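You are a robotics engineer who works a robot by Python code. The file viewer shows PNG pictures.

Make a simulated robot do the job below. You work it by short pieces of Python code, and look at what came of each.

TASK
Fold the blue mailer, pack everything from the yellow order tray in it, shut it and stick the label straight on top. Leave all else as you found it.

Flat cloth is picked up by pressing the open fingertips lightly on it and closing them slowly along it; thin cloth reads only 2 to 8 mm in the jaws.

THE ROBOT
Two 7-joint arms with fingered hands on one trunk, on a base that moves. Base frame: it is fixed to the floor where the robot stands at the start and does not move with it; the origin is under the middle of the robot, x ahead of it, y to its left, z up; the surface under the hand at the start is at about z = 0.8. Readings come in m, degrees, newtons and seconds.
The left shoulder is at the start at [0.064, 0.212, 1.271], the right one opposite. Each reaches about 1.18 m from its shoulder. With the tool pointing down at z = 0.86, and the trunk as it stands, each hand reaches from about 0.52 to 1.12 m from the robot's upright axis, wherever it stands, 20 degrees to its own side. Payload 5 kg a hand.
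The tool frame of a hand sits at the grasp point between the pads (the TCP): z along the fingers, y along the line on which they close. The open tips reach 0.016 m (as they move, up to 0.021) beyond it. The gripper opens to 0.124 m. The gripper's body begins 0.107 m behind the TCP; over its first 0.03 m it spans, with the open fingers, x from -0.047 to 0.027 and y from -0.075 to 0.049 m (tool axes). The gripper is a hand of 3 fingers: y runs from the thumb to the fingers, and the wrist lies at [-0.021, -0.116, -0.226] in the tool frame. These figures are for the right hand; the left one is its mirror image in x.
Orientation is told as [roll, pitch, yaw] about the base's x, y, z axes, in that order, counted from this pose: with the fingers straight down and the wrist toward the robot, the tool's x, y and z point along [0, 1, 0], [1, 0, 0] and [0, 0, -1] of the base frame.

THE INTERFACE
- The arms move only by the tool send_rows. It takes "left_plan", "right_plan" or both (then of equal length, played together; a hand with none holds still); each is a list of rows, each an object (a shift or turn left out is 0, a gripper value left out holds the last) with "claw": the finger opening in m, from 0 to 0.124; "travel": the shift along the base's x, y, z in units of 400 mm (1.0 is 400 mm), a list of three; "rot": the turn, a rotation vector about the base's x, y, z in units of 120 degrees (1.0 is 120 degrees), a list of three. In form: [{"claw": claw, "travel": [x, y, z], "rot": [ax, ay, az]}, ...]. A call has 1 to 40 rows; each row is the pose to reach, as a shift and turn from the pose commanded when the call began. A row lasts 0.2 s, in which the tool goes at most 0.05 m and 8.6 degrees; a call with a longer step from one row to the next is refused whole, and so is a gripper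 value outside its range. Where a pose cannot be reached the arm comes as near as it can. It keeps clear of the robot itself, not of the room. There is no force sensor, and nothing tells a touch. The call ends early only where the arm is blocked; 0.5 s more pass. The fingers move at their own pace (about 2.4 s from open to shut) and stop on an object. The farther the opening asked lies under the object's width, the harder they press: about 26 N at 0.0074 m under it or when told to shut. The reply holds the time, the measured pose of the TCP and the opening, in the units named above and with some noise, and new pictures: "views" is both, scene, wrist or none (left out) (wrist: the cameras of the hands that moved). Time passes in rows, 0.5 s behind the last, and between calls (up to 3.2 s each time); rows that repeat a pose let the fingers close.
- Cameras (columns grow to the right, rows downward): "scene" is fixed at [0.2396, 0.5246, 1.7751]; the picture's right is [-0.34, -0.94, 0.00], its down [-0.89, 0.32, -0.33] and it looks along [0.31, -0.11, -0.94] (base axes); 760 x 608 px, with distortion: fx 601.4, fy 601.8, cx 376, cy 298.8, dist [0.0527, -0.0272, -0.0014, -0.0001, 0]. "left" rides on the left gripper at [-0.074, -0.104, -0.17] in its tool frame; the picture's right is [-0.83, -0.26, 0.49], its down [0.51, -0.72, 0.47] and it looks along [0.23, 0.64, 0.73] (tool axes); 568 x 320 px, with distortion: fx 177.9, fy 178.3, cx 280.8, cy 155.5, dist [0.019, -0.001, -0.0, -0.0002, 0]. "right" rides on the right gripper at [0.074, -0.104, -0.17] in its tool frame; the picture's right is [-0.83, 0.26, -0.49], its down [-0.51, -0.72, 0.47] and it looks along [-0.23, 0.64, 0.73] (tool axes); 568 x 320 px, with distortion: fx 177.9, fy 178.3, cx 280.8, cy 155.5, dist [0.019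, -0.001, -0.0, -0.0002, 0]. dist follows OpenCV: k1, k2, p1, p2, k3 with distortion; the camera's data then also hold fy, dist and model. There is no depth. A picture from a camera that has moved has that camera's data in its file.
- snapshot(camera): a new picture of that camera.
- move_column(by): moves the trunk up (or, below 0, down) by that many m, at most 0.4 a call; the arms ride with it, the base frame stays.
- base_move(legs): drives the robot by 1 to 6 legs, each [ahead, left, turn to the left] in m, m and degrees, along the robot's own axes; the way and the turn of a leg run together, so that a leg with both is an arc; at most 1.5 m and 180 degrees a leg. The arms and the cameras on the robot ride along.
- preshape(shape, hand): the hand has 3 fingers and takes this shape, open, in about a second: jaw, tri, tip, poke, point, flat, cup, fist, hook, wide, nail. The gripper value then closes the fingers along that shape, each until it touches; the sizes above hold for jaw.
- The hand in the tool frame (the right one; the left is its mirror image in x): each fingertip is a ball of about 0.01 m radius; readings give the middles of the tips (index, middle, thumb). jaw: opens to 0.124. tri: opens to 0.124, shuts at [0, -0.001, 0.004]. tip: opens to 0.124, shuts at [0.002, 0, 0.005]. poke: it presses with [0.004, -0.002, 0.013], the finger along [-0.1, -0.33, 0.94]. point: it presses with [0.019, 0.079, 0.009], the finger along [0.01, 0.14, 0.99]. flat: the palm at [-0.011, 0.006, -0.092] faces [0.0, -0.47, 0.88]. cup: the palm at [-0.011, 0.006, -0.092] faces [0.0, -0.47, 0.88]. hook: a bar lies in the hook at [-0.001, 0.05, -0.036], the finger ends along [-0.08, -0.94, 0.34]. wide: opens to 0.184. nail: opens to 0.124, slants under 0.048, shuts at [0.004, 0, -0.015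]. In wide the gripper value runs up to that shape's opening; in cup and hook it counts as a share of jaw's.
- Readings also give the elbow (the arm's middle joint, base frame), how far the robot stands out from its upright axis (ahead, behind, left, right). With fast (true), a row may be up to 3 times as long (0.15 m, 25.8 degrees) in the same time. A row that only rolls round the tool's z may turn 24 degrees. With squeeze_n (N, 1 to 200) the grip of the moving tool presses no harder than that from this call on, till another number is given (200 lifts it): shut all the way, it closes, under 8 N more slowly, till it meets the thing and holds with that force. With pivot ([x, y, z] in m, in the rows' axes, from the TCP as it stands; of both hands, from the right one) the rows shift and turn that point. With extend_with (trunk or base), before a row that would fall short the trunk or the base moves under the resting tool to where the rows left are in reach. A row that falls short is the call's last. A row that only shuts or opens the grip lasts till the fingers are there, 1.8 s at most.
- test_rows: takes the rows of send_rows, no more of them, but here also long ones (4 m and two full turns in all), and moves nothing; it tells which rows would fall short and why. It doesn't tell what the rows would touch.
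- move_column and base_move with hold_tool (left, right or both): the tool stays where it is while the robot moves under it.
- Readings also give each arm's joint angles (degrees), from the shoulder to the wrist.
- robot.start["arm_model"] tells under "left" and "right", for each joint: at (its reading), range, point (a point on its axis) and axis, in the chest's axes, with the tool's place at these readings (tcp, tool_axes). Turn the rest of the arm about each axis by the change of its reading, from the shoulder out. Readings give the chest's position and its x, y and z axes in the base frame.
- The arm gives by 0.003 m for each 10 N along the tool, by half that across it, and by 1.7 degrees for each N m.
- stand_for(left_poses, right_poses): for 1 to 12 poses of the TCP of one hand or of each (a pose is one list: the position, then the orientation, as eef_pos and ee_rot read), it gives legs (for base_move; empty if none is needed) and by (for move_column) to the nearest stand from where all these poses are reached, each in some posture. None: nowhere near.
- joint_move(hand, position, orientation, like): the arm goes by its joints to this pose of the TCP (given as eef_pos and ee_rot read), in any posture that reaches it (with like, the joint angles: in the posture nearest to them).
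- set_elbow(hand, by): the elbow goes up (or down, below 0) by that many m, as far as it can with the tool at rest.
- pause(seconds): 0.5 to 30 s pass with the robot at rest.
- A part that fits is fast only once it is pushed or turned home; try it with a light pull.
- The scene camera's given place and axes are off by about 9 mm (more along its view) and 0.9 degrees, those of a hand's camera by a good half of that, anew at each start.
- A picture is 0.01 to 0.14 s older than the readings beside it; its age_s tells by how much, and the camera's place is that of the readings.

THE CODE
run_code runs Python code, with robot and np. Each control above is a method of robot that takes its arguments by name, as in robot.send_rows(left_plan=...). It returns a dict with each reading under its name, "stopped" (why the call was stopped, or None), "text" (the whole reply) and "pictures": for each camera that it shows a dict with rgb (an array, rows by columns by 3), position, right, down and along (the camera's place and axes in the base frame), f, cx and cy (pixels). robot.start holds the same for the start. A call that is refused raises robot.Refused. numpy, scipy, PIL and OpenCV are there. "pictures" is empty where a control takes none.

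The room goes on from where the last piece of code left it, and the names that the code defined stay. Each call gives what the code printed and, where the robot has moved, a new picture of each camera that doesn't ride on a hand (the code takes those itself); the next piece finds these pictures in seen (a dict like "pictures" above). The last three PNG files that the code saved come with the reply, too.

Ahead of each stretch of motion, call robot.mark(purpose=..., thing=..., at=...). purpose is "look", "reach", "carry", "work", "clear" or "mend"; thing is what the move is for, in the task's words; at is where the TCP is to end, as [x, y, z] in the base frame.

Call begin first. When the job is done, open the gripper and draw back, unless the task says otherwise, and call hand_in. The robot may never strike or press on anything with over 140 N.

Request:
begin()

```text
The code runs in /workdir/runs/start0.
t: 0.0
left_eef_pos: [0.348, 0.4907, 0.9394]
left_ee_rot: [0.0, 0.0, -0.1]
left_gripper_width: 0.1237
left_shape: jaw
left_fingertips: [[-0.009, 0.0715, 0.0038], [0.0166, 0.0713, 0.0046], [-0.0002, -0.0718, 0.0024]]
left_joint angles: [-22.9, 38.5, 54.4, 143.3, 60.9, -75.3, 7.0]
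left_elbow: [-0.1838, 0.5323, 1.0128]
right_eef_pos: [0.6913, 0.0056, 0.9867]
right_ee_rot: [0.0, -0.1, 0.0]
right_gripper_width: 0.1235
right_shape: jaw
right_fingertips: [[0.0095, 0.0714, 0.0039], [-0.0159, 0.072, 0.0049], [-0.0007, -0.0722, 0.0018]]
right_joint angles: [59.5, 6.3, -31.2, 115.9, 4.8, -110.9, 33.2]
right_elbow: [0.3661, -0.2476, 0.8988]
trunk travel left (down, up): [-0.463, 0.101]
robot x, y, heading: [0.0006, -0.0001, 0.3]
stands out: [0.786, 0.27, 0.624, 0.328]
chest position: [0.0462, -0.0005, 1.2792]
chest axes: [[0.9108, 0.0, -0.4128], [0.0, 1.0, 0.0], [0.4128, 0.0, 0.9108]]
at 0 s; pictures: scene
```

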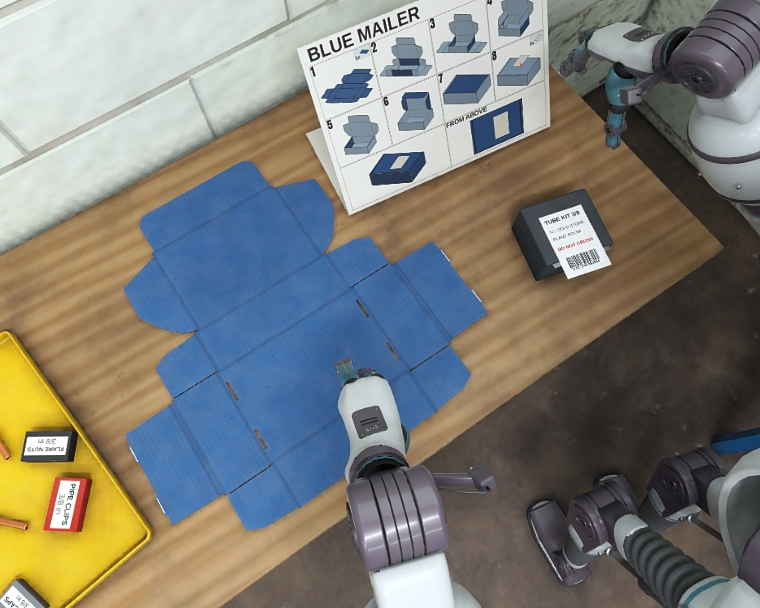

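```python
from PIL import Image
import cv2, json
print(robot.start.keys())
print(robot.start['arm_model'])
for c in ['scene','left','right']:
    r=robot.snapshot(camera=c)
    p=r['pictures'][c]
    print(c,{k:v for k,v in p.items() if k!='rgb'})
    im=Image.fromarray(p['rgb'])
    im=im.resize((im.width*2,im.height*2),Image.LANCZOS)
    im.save(f'{c}0.png')
print(r['text'])
```

```text
dict_keys(['stopped', 'text', 't', 'left_eef_pos', 'left_ee_rot', 'left_gripper_width', 'left_shape', 'left_fingertips', 'left_joint angles', 'left_elbow', 'right_eef_pos', 'right_ee_rot', 'right_gripper_width', 'right_shape', 'right_fingertips', 'right_joint angles', 'right_elbow', 'trunk travel left (down, up)', 'robot x, y, heading', 'stands out', 'chest position', 'chest axes', 'pictures', 'arm_model'])
{'left': {'at': [-22.92, 38.47, 54.45, 143.32, 60.92, -75.33, 7.03], 'range': [[-66.0, 170.0], [-23.0, 147.0], [-147.0, 147.0], [2.0, 144.0], [-164.0, 164.0], [-115.0, 115.0], [-172.0, 172.0]], 'point': [[0.02, 0.1279, 0.0], [0.02, 0.2117, 0.0], [-0.0238, 0.301, -0.1035], [-0.0995, 0.5322, -0.3364], [0.0114, 0.5472, -0.243], [0.2163, 0.5116, -0.0263], [0.2645, 0.5116, -0.0526]], 'axis': [[0.0, -1.0, 0.0], [0.9211, 0.0, -0.3894], [0.3049, -0.6222, 0.7211], [0.6085, -0.4552, -0.65], [-0.6822, 0.1184, -0.7215], [-0.0586, -0.9925, -0.1075], [-0.8778, 0.0, 0.479]], 'slides': [False, False, False, False, False, False, False], 'tcp': [0.4148, 0.4903, -0.1839], 'tool_axes': [[0.0, 1.0, 0.0], [0.9108, 0.0, 0.4128], [0.4128, 0.0, -0.9108]]}, 'right': {'at': [59.53, 6.33, -31.21, 115.87, 4.76, -110.92, 33.21], 'range': [[-66.0, 170.0], [-23.0, 147.0], [-147.0, 147.0], [2.0, 144.0], [-164.0, 164.0], [-115.0, 115.0], [-172.0, 172.0]], 'point': [[0.02, -0.128, 0.0], [0.02, -0.2117, 0.0], [0.1429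, -0.2276, -0.0723], [0.4471, -0.246, -0.2157], [0.491, -0.1692, -0.0998], [0.5092, -0.0156, 0.1576], [0.5575, -0.0156, 0.1313]], 'axis': [[0.0, -1.0, 0.0], [-0.5071, 0.0, -0.8619], [0.8566, -0.1103, -0.504], [0.1815, -0.85, 0.4945], [0.0608, 0.5116, 0.8571], [0.2624, -0.8367, 0.4808], [0.8778, 0.0, -0.479]], 'slides': [False, False, False, False, False, False, False], 'tcp': [0.7078, 0.0058, 0.0], 'tool_axes': [[0.0, 1.0, 0.0001], [0.9108, 0.0, 0.4128], [0.4128, 0.0001, -0.9108]]}}
scene {'position': array([0.2396, 0.5246, 1.7751]), 'right': array([-0.3435, -0.9392,  0.    ]), 'down': array([-0.8853,  0.3238, -0.3337]), 'along': array([ 0.3134, -0.1146, -0.9427]), 'f': 601.4, 'cx': 376.0, 'cy': 298.8, 'fy': 601.8, 'dist': array([ 0.0527, -0.0272, -0.0014, -0.0001,  0.    ]), 'model': 'radial', 'age_s': 0.097}
left {'position': array([0.2438, 0.4158, 1.1096]), 'right': array([-0.2621, -0.8298, -0.4927]), 'down': array([-0.7211,  0.5076, -0.4714]), 'along': array([ 0.6413,  0.2317, -0.7315]), 'f': 177.9, 'cx': 280.8, 'cy': 155.5, 'fy': 178.3, 'dist': array([ 0.019 , -0.001 , -0.    , -0.0002,  0.    ]), 'model': 'radial', 'age_s': 0.097}
right {'position': array([0.5866, 0.0784, 1.1576]), 'right': array([ 0.2613, -0.8299,  0.493 ]), 'down': array([-0.7214, -0.5073, -0.4715]), 'along': array([ 0.6414, -0.2324, -0.7312]), 'f': 177.9, 'cx': 280.8, 'cy': 155.5, 'fy': 178.3, 'dist': array([ 0.019 , -0.001 , -0.    , -0.0002,  0.    ]), 'model': 'radial', 'age_s': 0.115}
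taken
at 0 s; pictures: scene0.png, left0.png, right0.png
```

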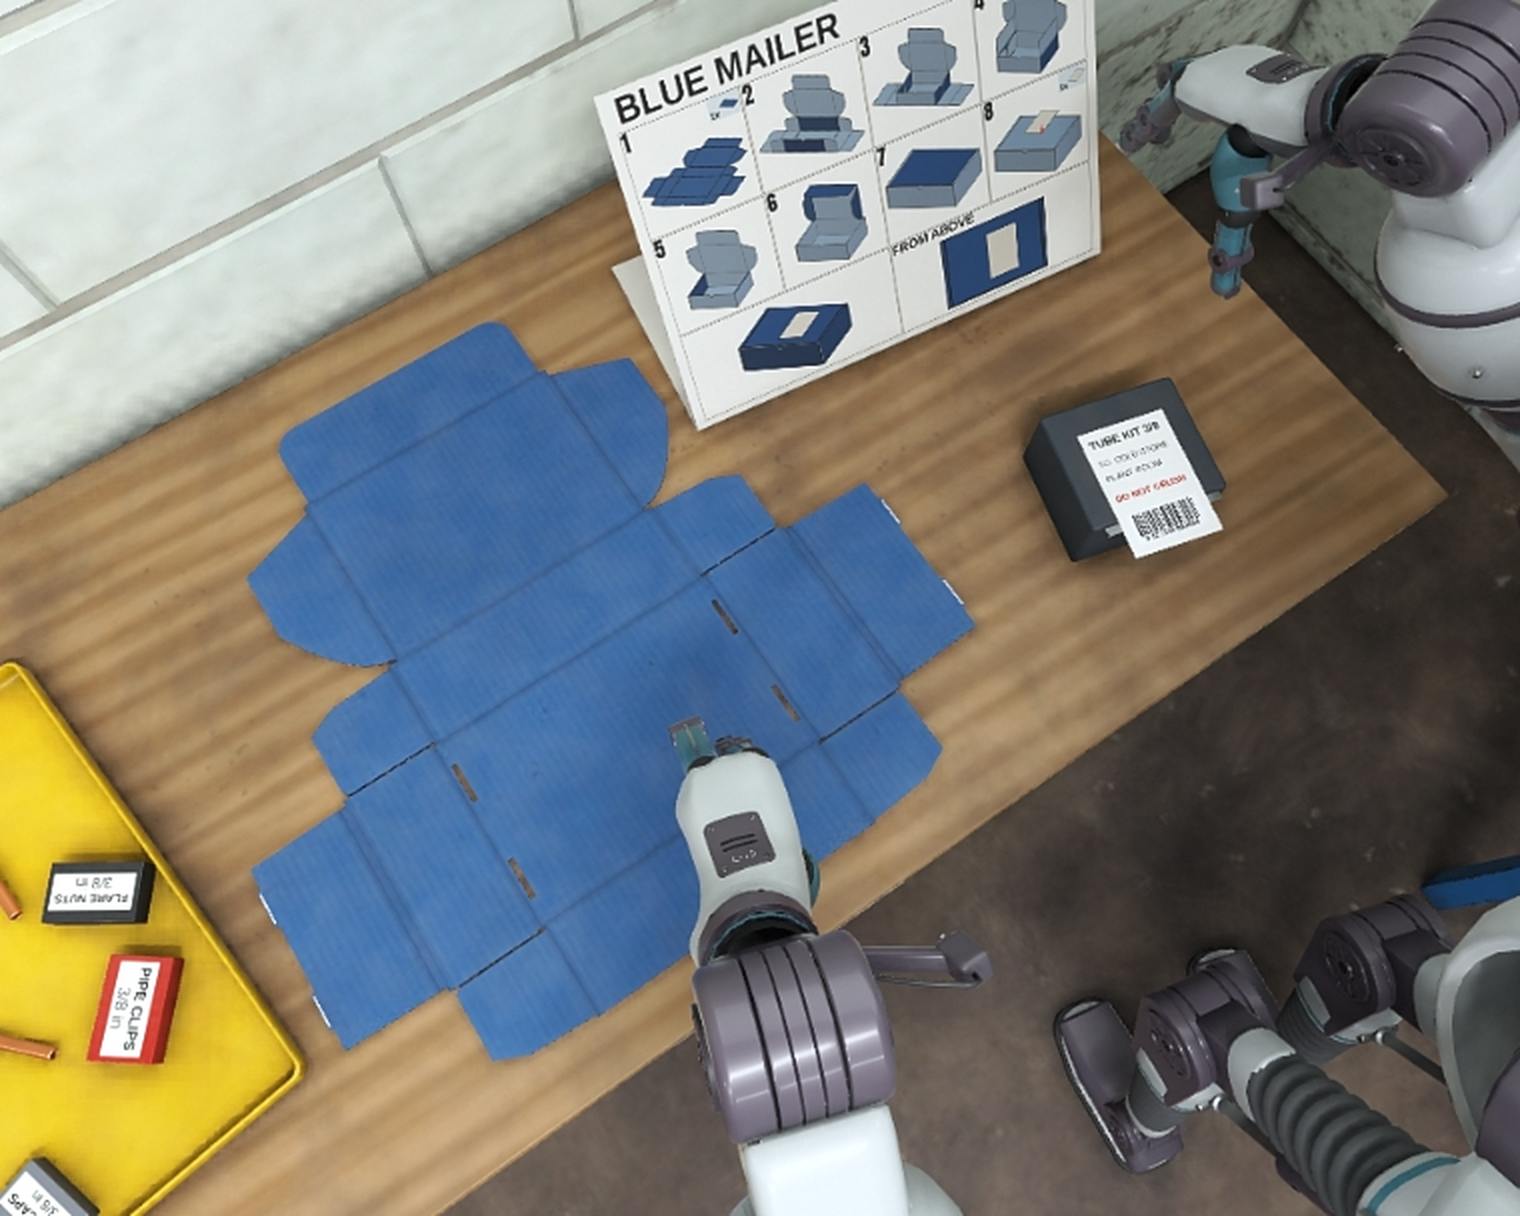

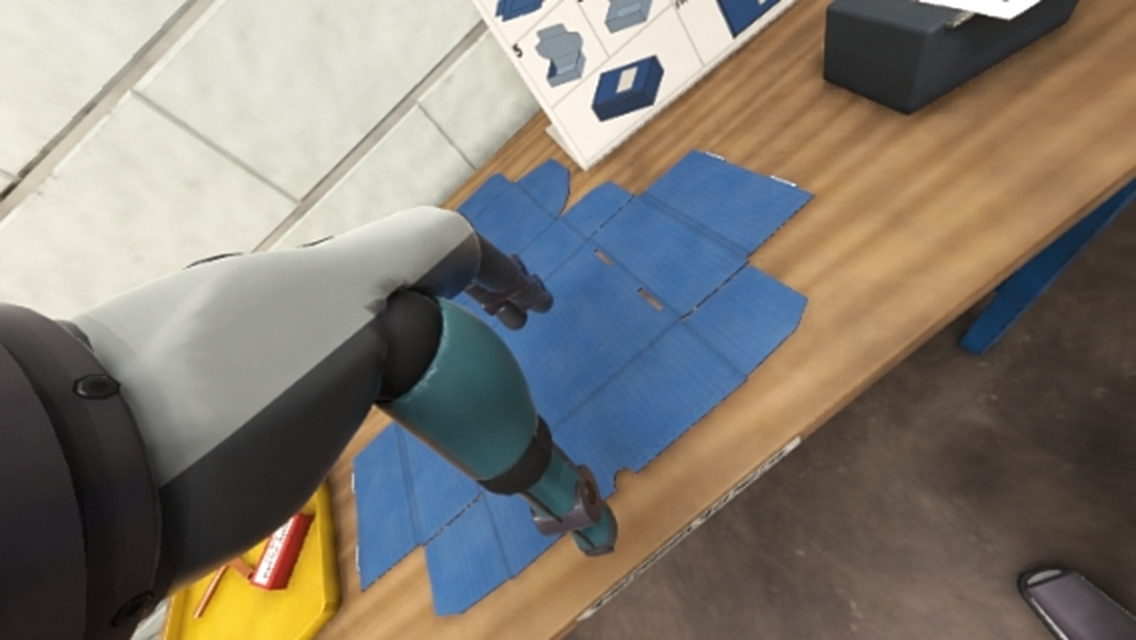

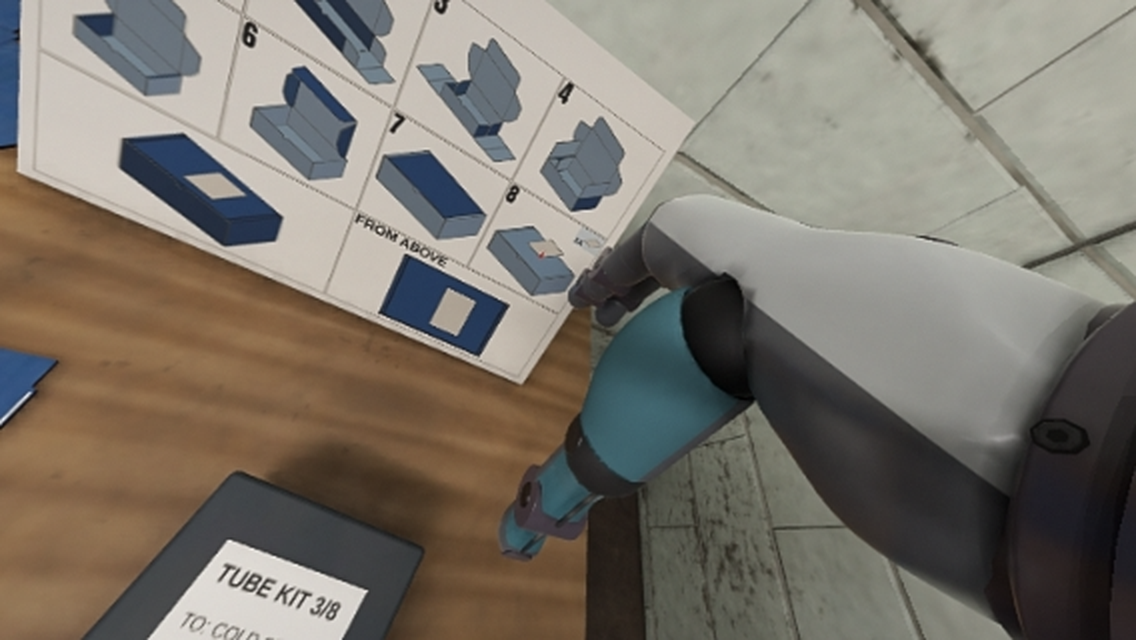

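```python
def cam(p):
    R=np.array([p['right'],p['down'],p['along']]).T
    K=np.array([[p['f'],0,p['cx']],[0,p.get('fy',p['f']),p['cy']],[0,0,1]])
    return np.array(p['position']),R,K,np.array(p.get('dist',np.zeros(5)))
def proj(p,P):
    C,R,K,D=cam(p); P=np.atleast_2d(np.array(P,float))
    Q=(P-C)@R
    uv,_=cv2.projectPoints(Q.reshape(-1,1,3),np.zeros(3),np.zeros(3),K,D)
    return uv.reshape(-1,2)
def ray(p,uv):
    C,R,K,D=cam(p)
    n=cv2.undistortPoints(np.array(uv,float).reshape(-1,1,2),K,D).reshape(-1,2)
    d=np.c_[n,np.ones(len(n))]@R.T
    return C,d/np.linalg.norm(d,axis=1,keepdims=True)
def onz(p,uv,z):
    C,d=ray(p,uv)
    return C+d*((z-C[2])/d[:,2])[:,None]
def tri(obs):
    A=np.zeros((3,3));b=np.zeros(3)
    for p,uv in obs:
        C,d=ray(p,[uv]);d=d[0];M=np.eye(3)-np.outer(d,d);A+=M;b+=M@C
    X=np.linalg.solve(A,b)
    return X,[np.round(proj(p,X)[0]-uv,1) for p,uv in obs]
def crop(p,box,s,name):
    im=Image.fromarray(p['rgb']).crop(box)
    im=im.resize((int(im.width*s),int(im.height*s)),Image.LANCZOS); im.save(name)
S0=robot.snapshot(camera='scene')['pictures']['scene']
L0=robot.snapshot(camera='left')['pictures']['left']
R0=robot.snapshot(camera='right')['pictures']['right']
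crop(S0,(290,0,560,220),5,'a.png')
crop(R0,(0,0,360,200),4,'b.png')
def top(p,z,xr,yr,res=0.001,name=None,grid=0.05):
    xs=np.arange(xr[1],xr[0],-res); ys=np.arange(yr[1],yr[0],-res)
    X,Y=np.meshgrid(xs,ys,indexing='ij')
    uv=proj(p,np.c_[X.ravel(),Y.ravel(),np.full(X.size,z)]).astype(np.float32)
    im=cv2.remap(p['rgb'],uv[:,0].reshape(X.shape),uv[:,1].reshape(X.shape),cv2.INTER_CUBIC)
    if grid:
        for x in np.arange(np.ceil(xr[0]/grid)*grid,xr[1],grid):
            r=int(round((xr[1]-x)/res)); cv2.line(im,(0,r),(12,r),(255,0,0),1); cv2.putText(im,f'{x:.2f}',(14,r+4),0,0.4,(255,0,0),1)
            for y in np.arange(np.ceil(yr[0]/grid)*grid,yr[1],grid):
                c=int(round((yr[1]-y)/res)); cv2.circle(im,(c,r),1,(255,0,0),-1)
        for y in np.arange(np.ceil(yr[0]/grid)*grid,yr[1],grid):
            c=int(round((yr[1]-y)/res)); cv2.putText(im,f'{y:.2f}',(c-14,12),0,0.4,(255,0,0),1)
    if name: Image.fromarray(im).save(name)
    return im
top(S0,0.8,(0.1,1.1),(-0.2,1.2),0.001,'c.png');
```

```text
at 0 s; pictures: a.png, b.png, c.png
```

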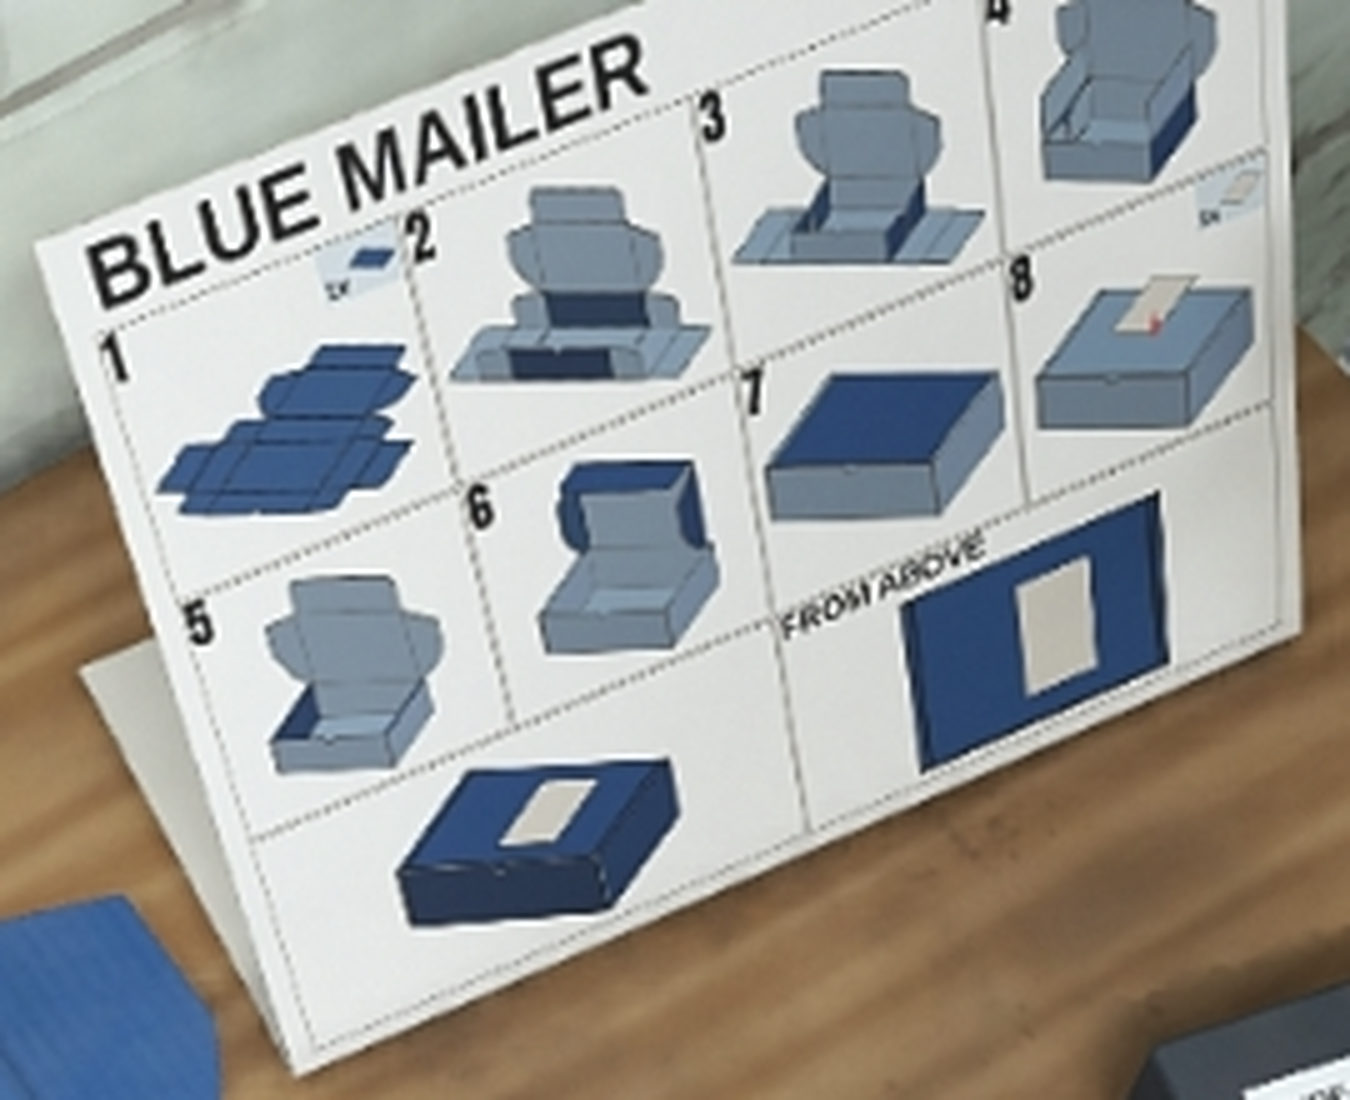

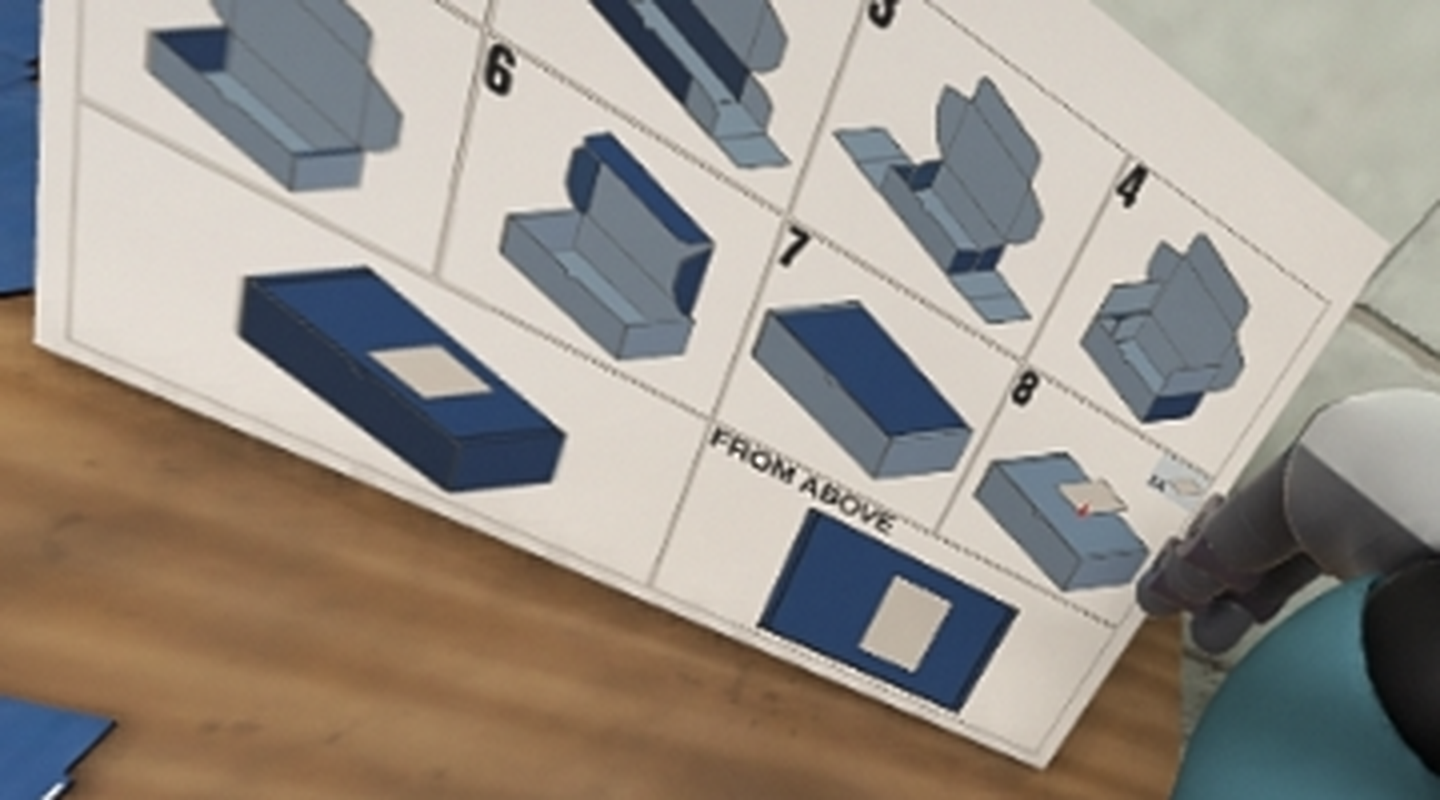

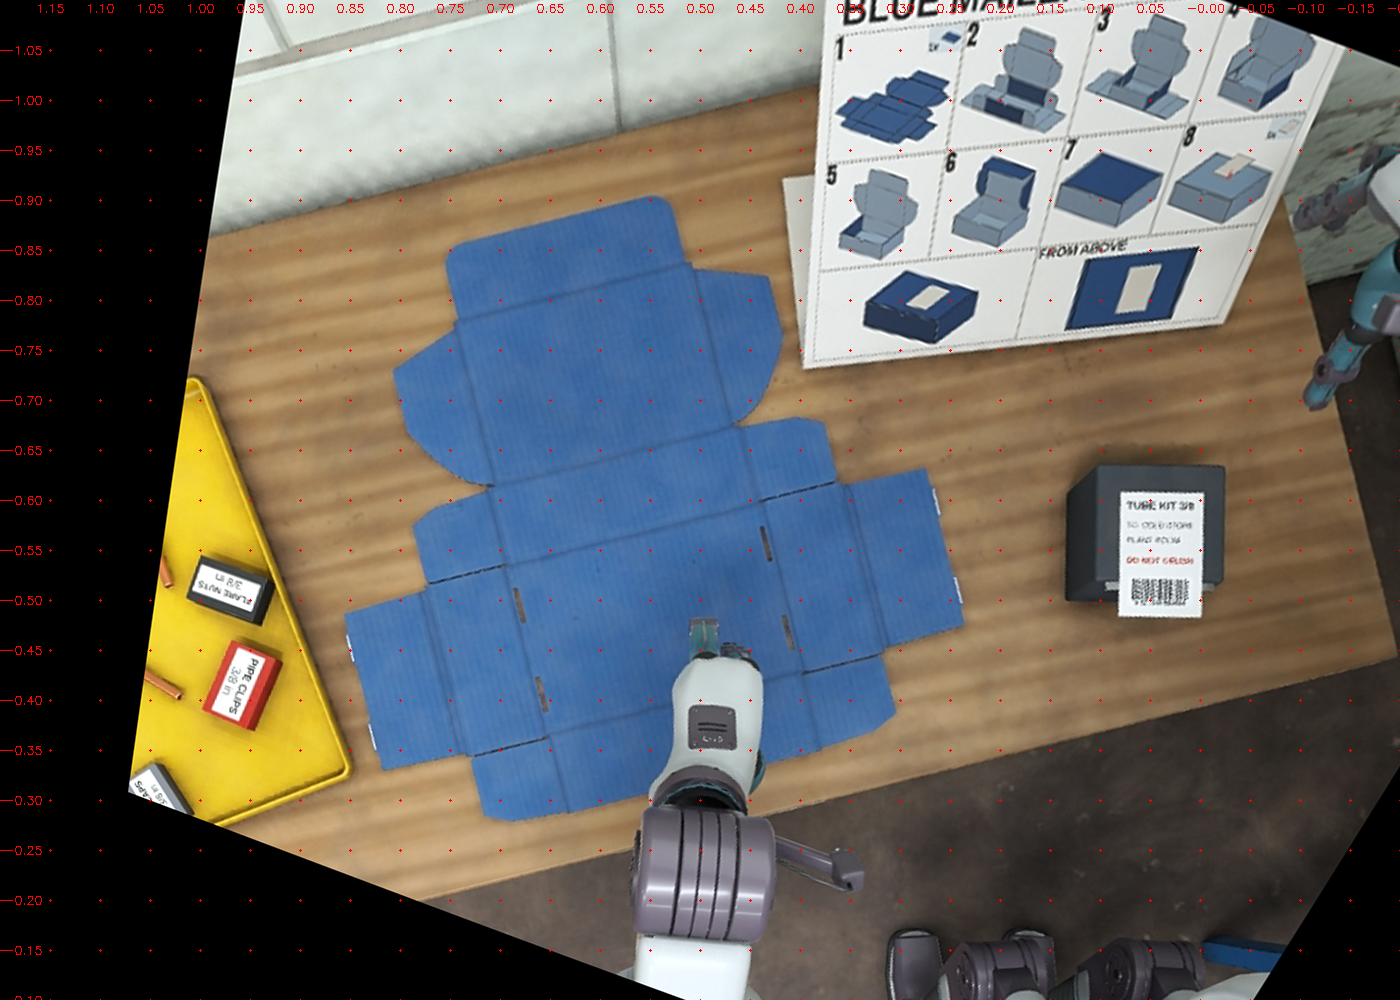

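```python
def cropg(p,box,s,name,step=10):
    im=Image.fromarray(p['rgb']).crop(box)
    im=np.array(im.resize((int(im.width*s),int(im.height*s)),Image.BICUBIC))
    for u in range((box[0]+step-1)//step*step,box[2],step):
        c=int((u-box[0]+0.5)*s); cv2.line(im,(c,0),(c,6),(255,0,0),1)
        if u%(2*step)==0: cv2.putText(im,str(u),(c-12,18),0,0.4,(255,0,0),1)
        for v in range((box[1]+step-1)//step*step,box[3],step):
            r=int((v-box[1]+0.5)*s); cv2.circle(im,(c,r),1,(255,0,0),-1)
    for v in range((box[1]+step-1)//step*step,box[3],step):
        r=int((v-box[1]+0.5)*s); cv2.line(im,(0,r),(6,r),(255,0,0),1)
        if v%(2*step)==0: cv2.putText(im,str(v),(8,r+4),0,0.4,(255,0,0),1)
    Image.fromarray(im).save(name)
cropg(S0,(300,200,520,440),5,'a.png')
cropg(S0,(110,310,330,550),5,'b.png')
cropg(L0,(160,60,430,320),5,'c.png')
```

```text
at 0 s; pictures: a.png, b.png, c.png
```

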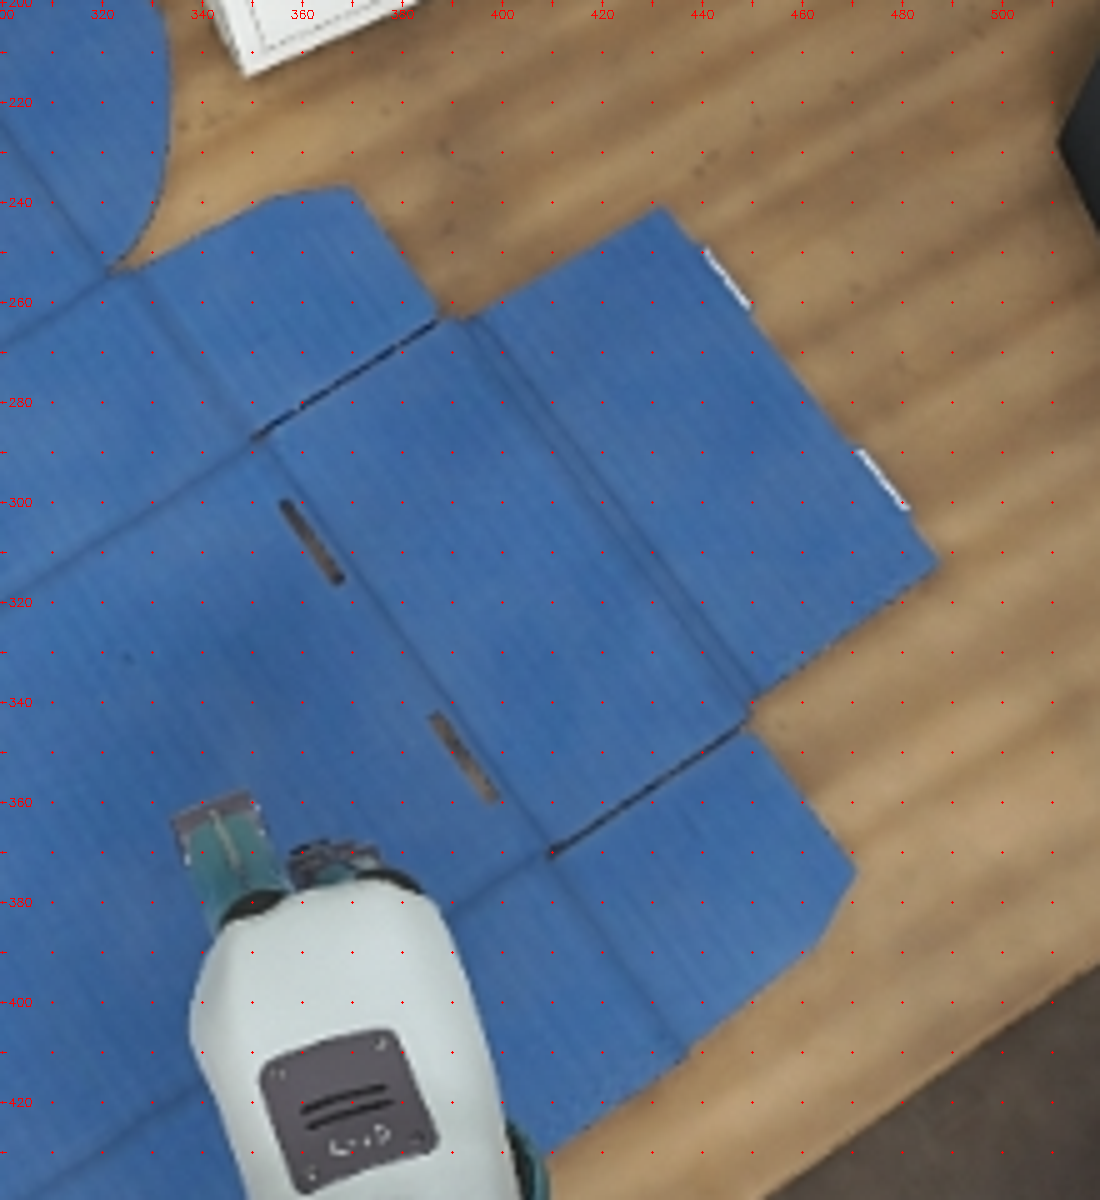

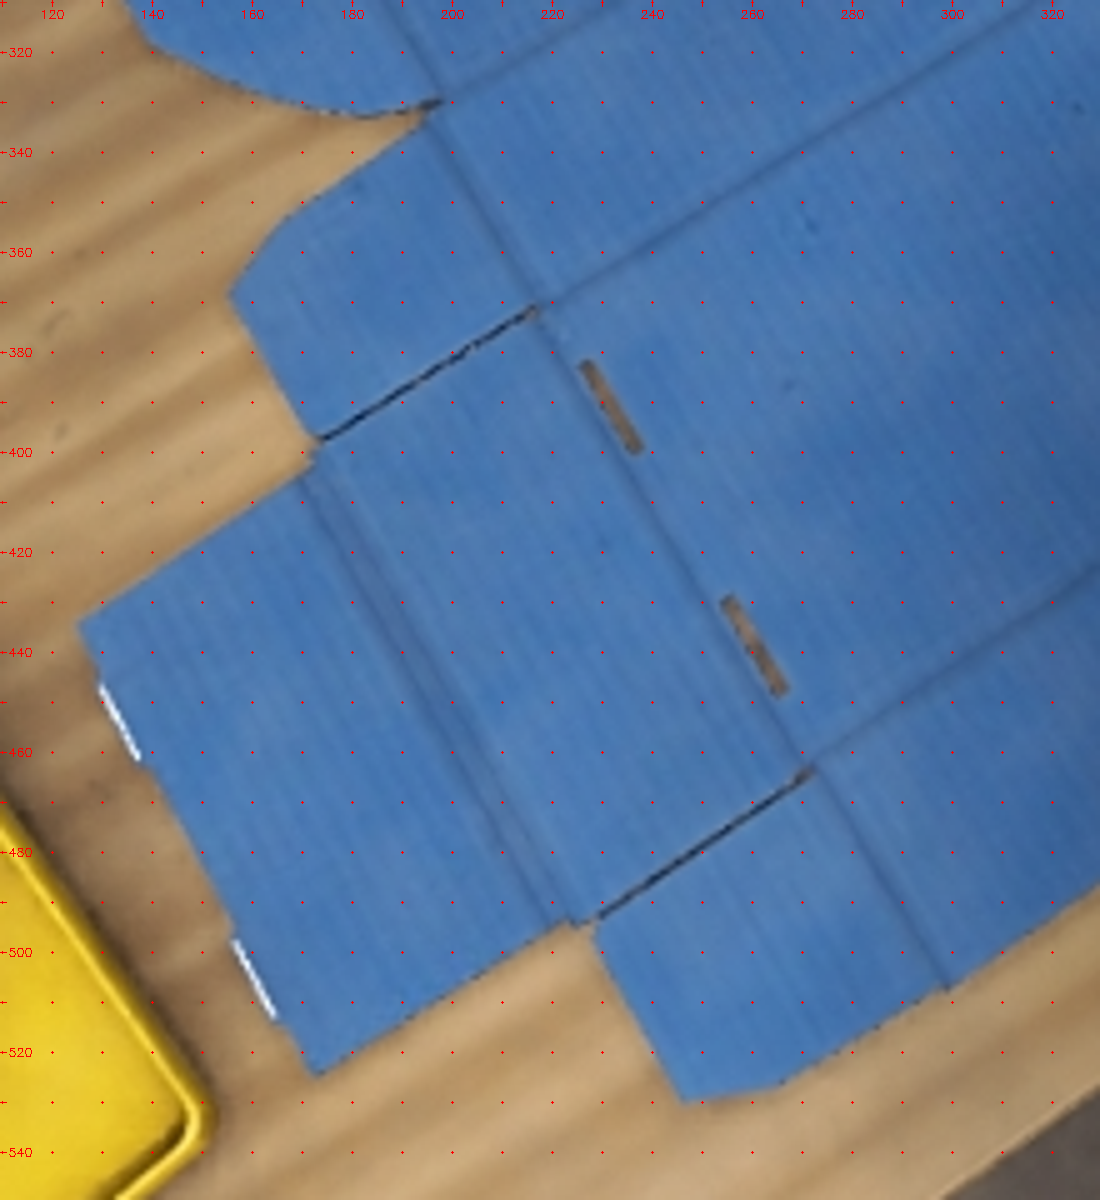

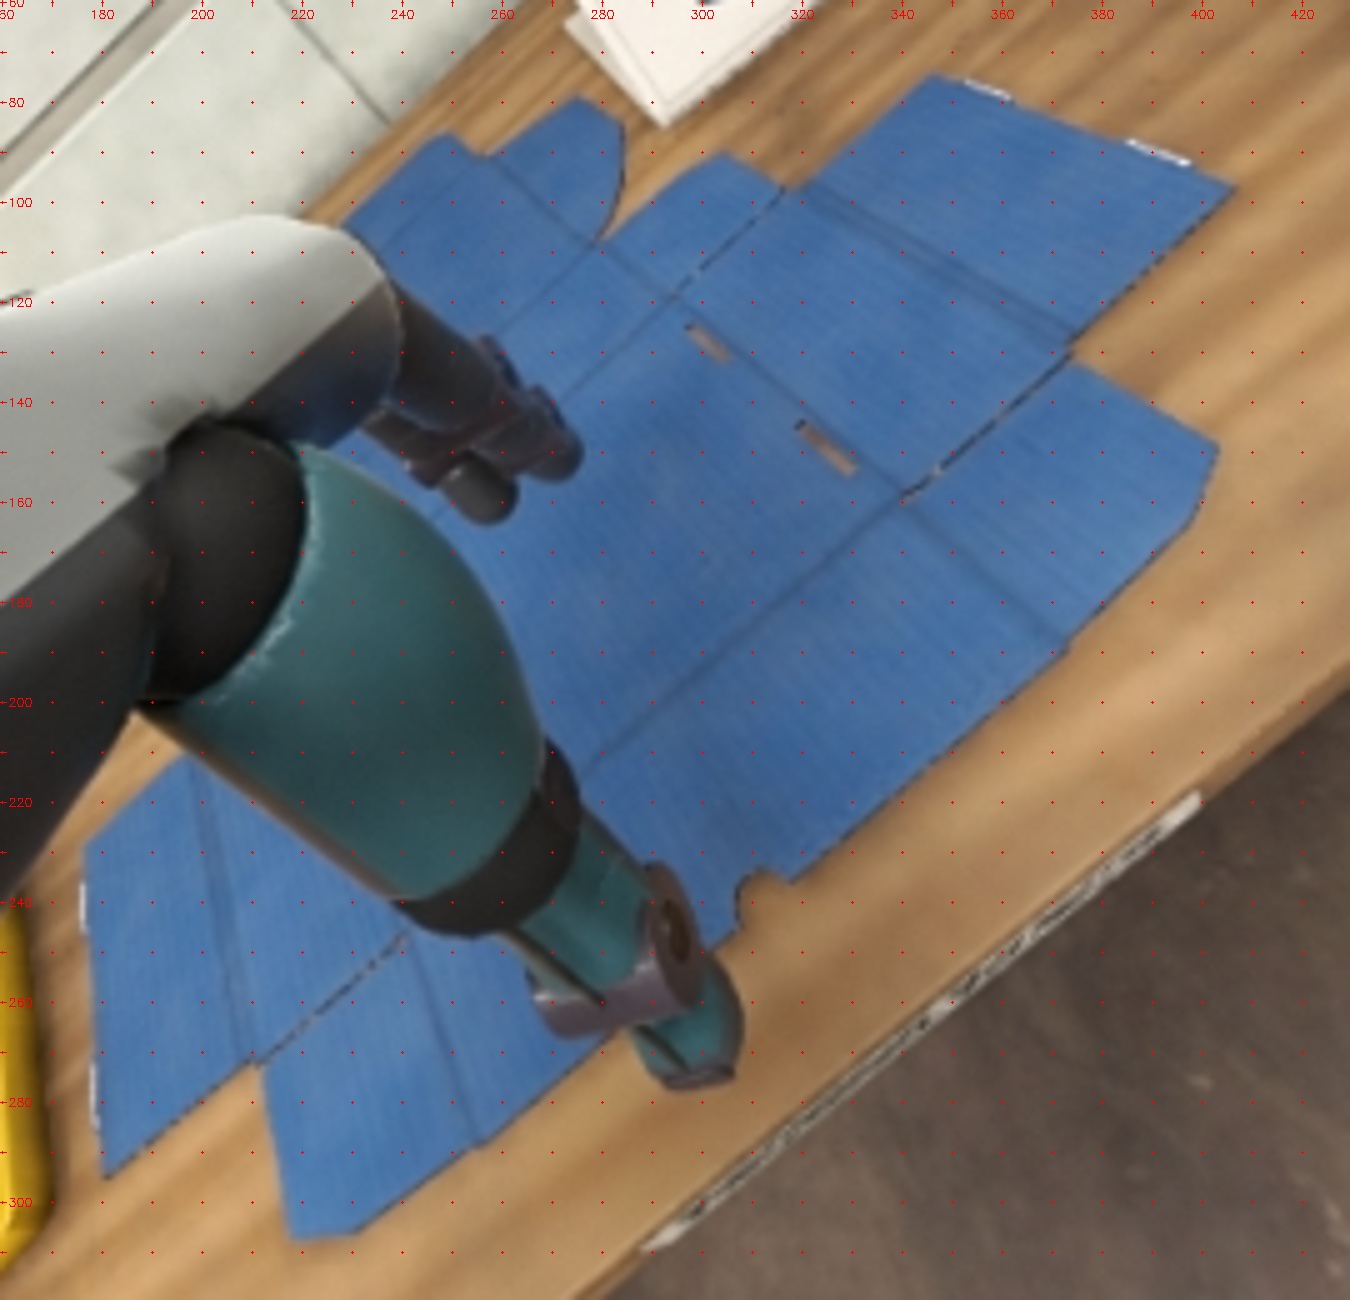

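```python
pts={'Rfar':((431.8,240.6),(346.2,74.0)),'Rnear':((487.6,312.6),(407.2,97.0)),'FRear':((471.2,374.0),(403.6,149.4)),
'FR':((409.4,370.6),(340.2,159.2)),'BR':((350,287.4),(294.5,119)),'Lfar':((125.2,434.0),(176.4,229.2)),'Lnear':((173.0,525.0),(180.4,295.4)),
'FLear':((246.2,530.0),(217.6,307.0)),'card':((349,214.8),(292.6,85.0)),'slotRb':((361.8,308),(301.3,128)),'slotRf':((392.2,351),(324.8,149.2)),
'FRtop':((437,411),(373.5,189)),'FLtop':((299.5,507.5),(255.5,289))}
for k,(a,b) in pts.items():
    X,e=tri([(S0,np.array(a)),(L0,np.array(b))]); print(k,X.round(4),e, onz(S0,[a],0.8).round(4), onz(L0,[b],0.8).round(4))
def rotm(rpy):
    from scipy.spatial.transform import Rotation as Ro
    R0_=np.array([[0,1,0],[1,0,0],[0,0,-1.]]).T
    return Ro.from_euler('xyz',rpy,degrees=True).as_matrix()@R0_
st=robot.start
for h in ['left','right']:
    T=np.array(st[h+'_eef_pos'])+np.array(st[h+'_fingertips'])@rotm(st[h+'_ee_rot']).T
    print(h,T.round(4),proj(S0,T).round(1), proj(L0 if h=='left' else R0,T).round(1))
cropg(S0,(540,0,680,170),7,'a.png')
cropg(R0,(0,120,320,320),4,'b.png')
cropg(S0,(490,170,640,300),8,'c.png')
```

```text
Rfar [0.6339 0.2777 0.798 ] [array([-1.7,  0.4]), array([ 1.2, -0.8])] [[0.6327 0.2752 0.8   ]] [[0.6314 0.2817 0.8   ]]
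Rnear [0.4773 0.2376 0.7957] [array([-1.8, -0.1]), array([ 2. , -0.6])] [[0.475  0.2361 0.8   ]] [[0.4751 0.2429 0.8   ]]
FRear [0.3889 0.3061 0.7935] [array([-2.2,  0.1]), array([ 2.5, -0.7])] [[0.3868 0.3041 0.8   ]] [[0.3868 0.3118 0.8   ]]
FR [0.4248 0.4014 0.8073] [array([-1.5,  1.1]), array([ 1.2, -1.2])] [[0.4269 0.3975 0.8   ]] [[0.4281 0.4041 0.8   ]]
BR [0.5983 0.4432 0.8   ] [array([-1. ,  0.7]), array([ 0.6, -0.6])] [[0.5989 0.4412 0.8   ]] [[0.5974 0.4453 0.8   ]]
Lfar [0.4837 0.8549 0.8051] [array([-0.3,  1.4]), array([ 0.3, -0.9])] [[0.487  0.8558 0.8   ]] [[0.4856 0.863  0.8   ]]
Lnear [0.3287 0.8146 0.8072] [array([-0. ,  0.2]), array([ 0. , -0.2])] [[0.3296 0.8167 0.8   ]] [[0.3305 0.8241 0.8   ]]
FLear [0.2843 0.7141 0.8091] [array([-0. , -0.2]), array([0. , 0.1])] [[0.2845 0.7159 0.8   ]] [[0.2858 0.7232 0.8   ]]
card [0.7309 0.4    0.8002] [array([-1.7,  0.9]), array([ 0.8, -0.8])] [[0.7316 0.3966 0.8   ]] [[0.7301 0.4033 0.8   ]]
slotRb [0.5546 0.4378 0.8029] [array([-1.4,  1. ]), array([ 0.8, -1. ])] [[0.5564 0.4346 0.8   ]] [[0.5563 0.4408 0.8   ]]
slotRf [0.4663 0.4159 0.802 ] [array([-1.6,  1.2]), array([ 1.1, -1.2])] [[0.4678 0.4124 0.8   ]] [[0.4666 0.419  0.8   ]]
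FRtop [0.3483 0.3839 0.809 ] [array([-1.6,  1.1]), array([ 1.5, -1.3])] [[0.35   0.3796 0.8   ]] [[0.3506 0.386  0.8   ]]
FLtop [0.2864 0.6303 0.8101] [array([-0.,  0.]), array([ 0. , -0.1])] [[0.287  0.6314 0.8   ]] [[0.2878 0.6376 0.8   ]]
left [[0.4195 0.4816 0.9356]
 [0.4193 0.5072 0.9348]
 [0.2762 0.4906 0.937 ]] [[360.9 374.3]
 [343.9 380.7]
 [390.5 475.9]] [[270.4 147.6]
 [256.5 157. ]
 [296.5 260.3]]
right [[ 0.7627  0.0151  0.9829]
 [ 0.7633 -0.0103  0.9819]
 [ 0.6191  0.0049  0.9848]] [[563.6  70. ]
 [577.8  65.5]
 [611.5 140.2]] [[289.5 146.7]
 [303.3 155.7]
 [263.7 259.6]]
at 0 s; pictures: a.png, b.png, c.png
```

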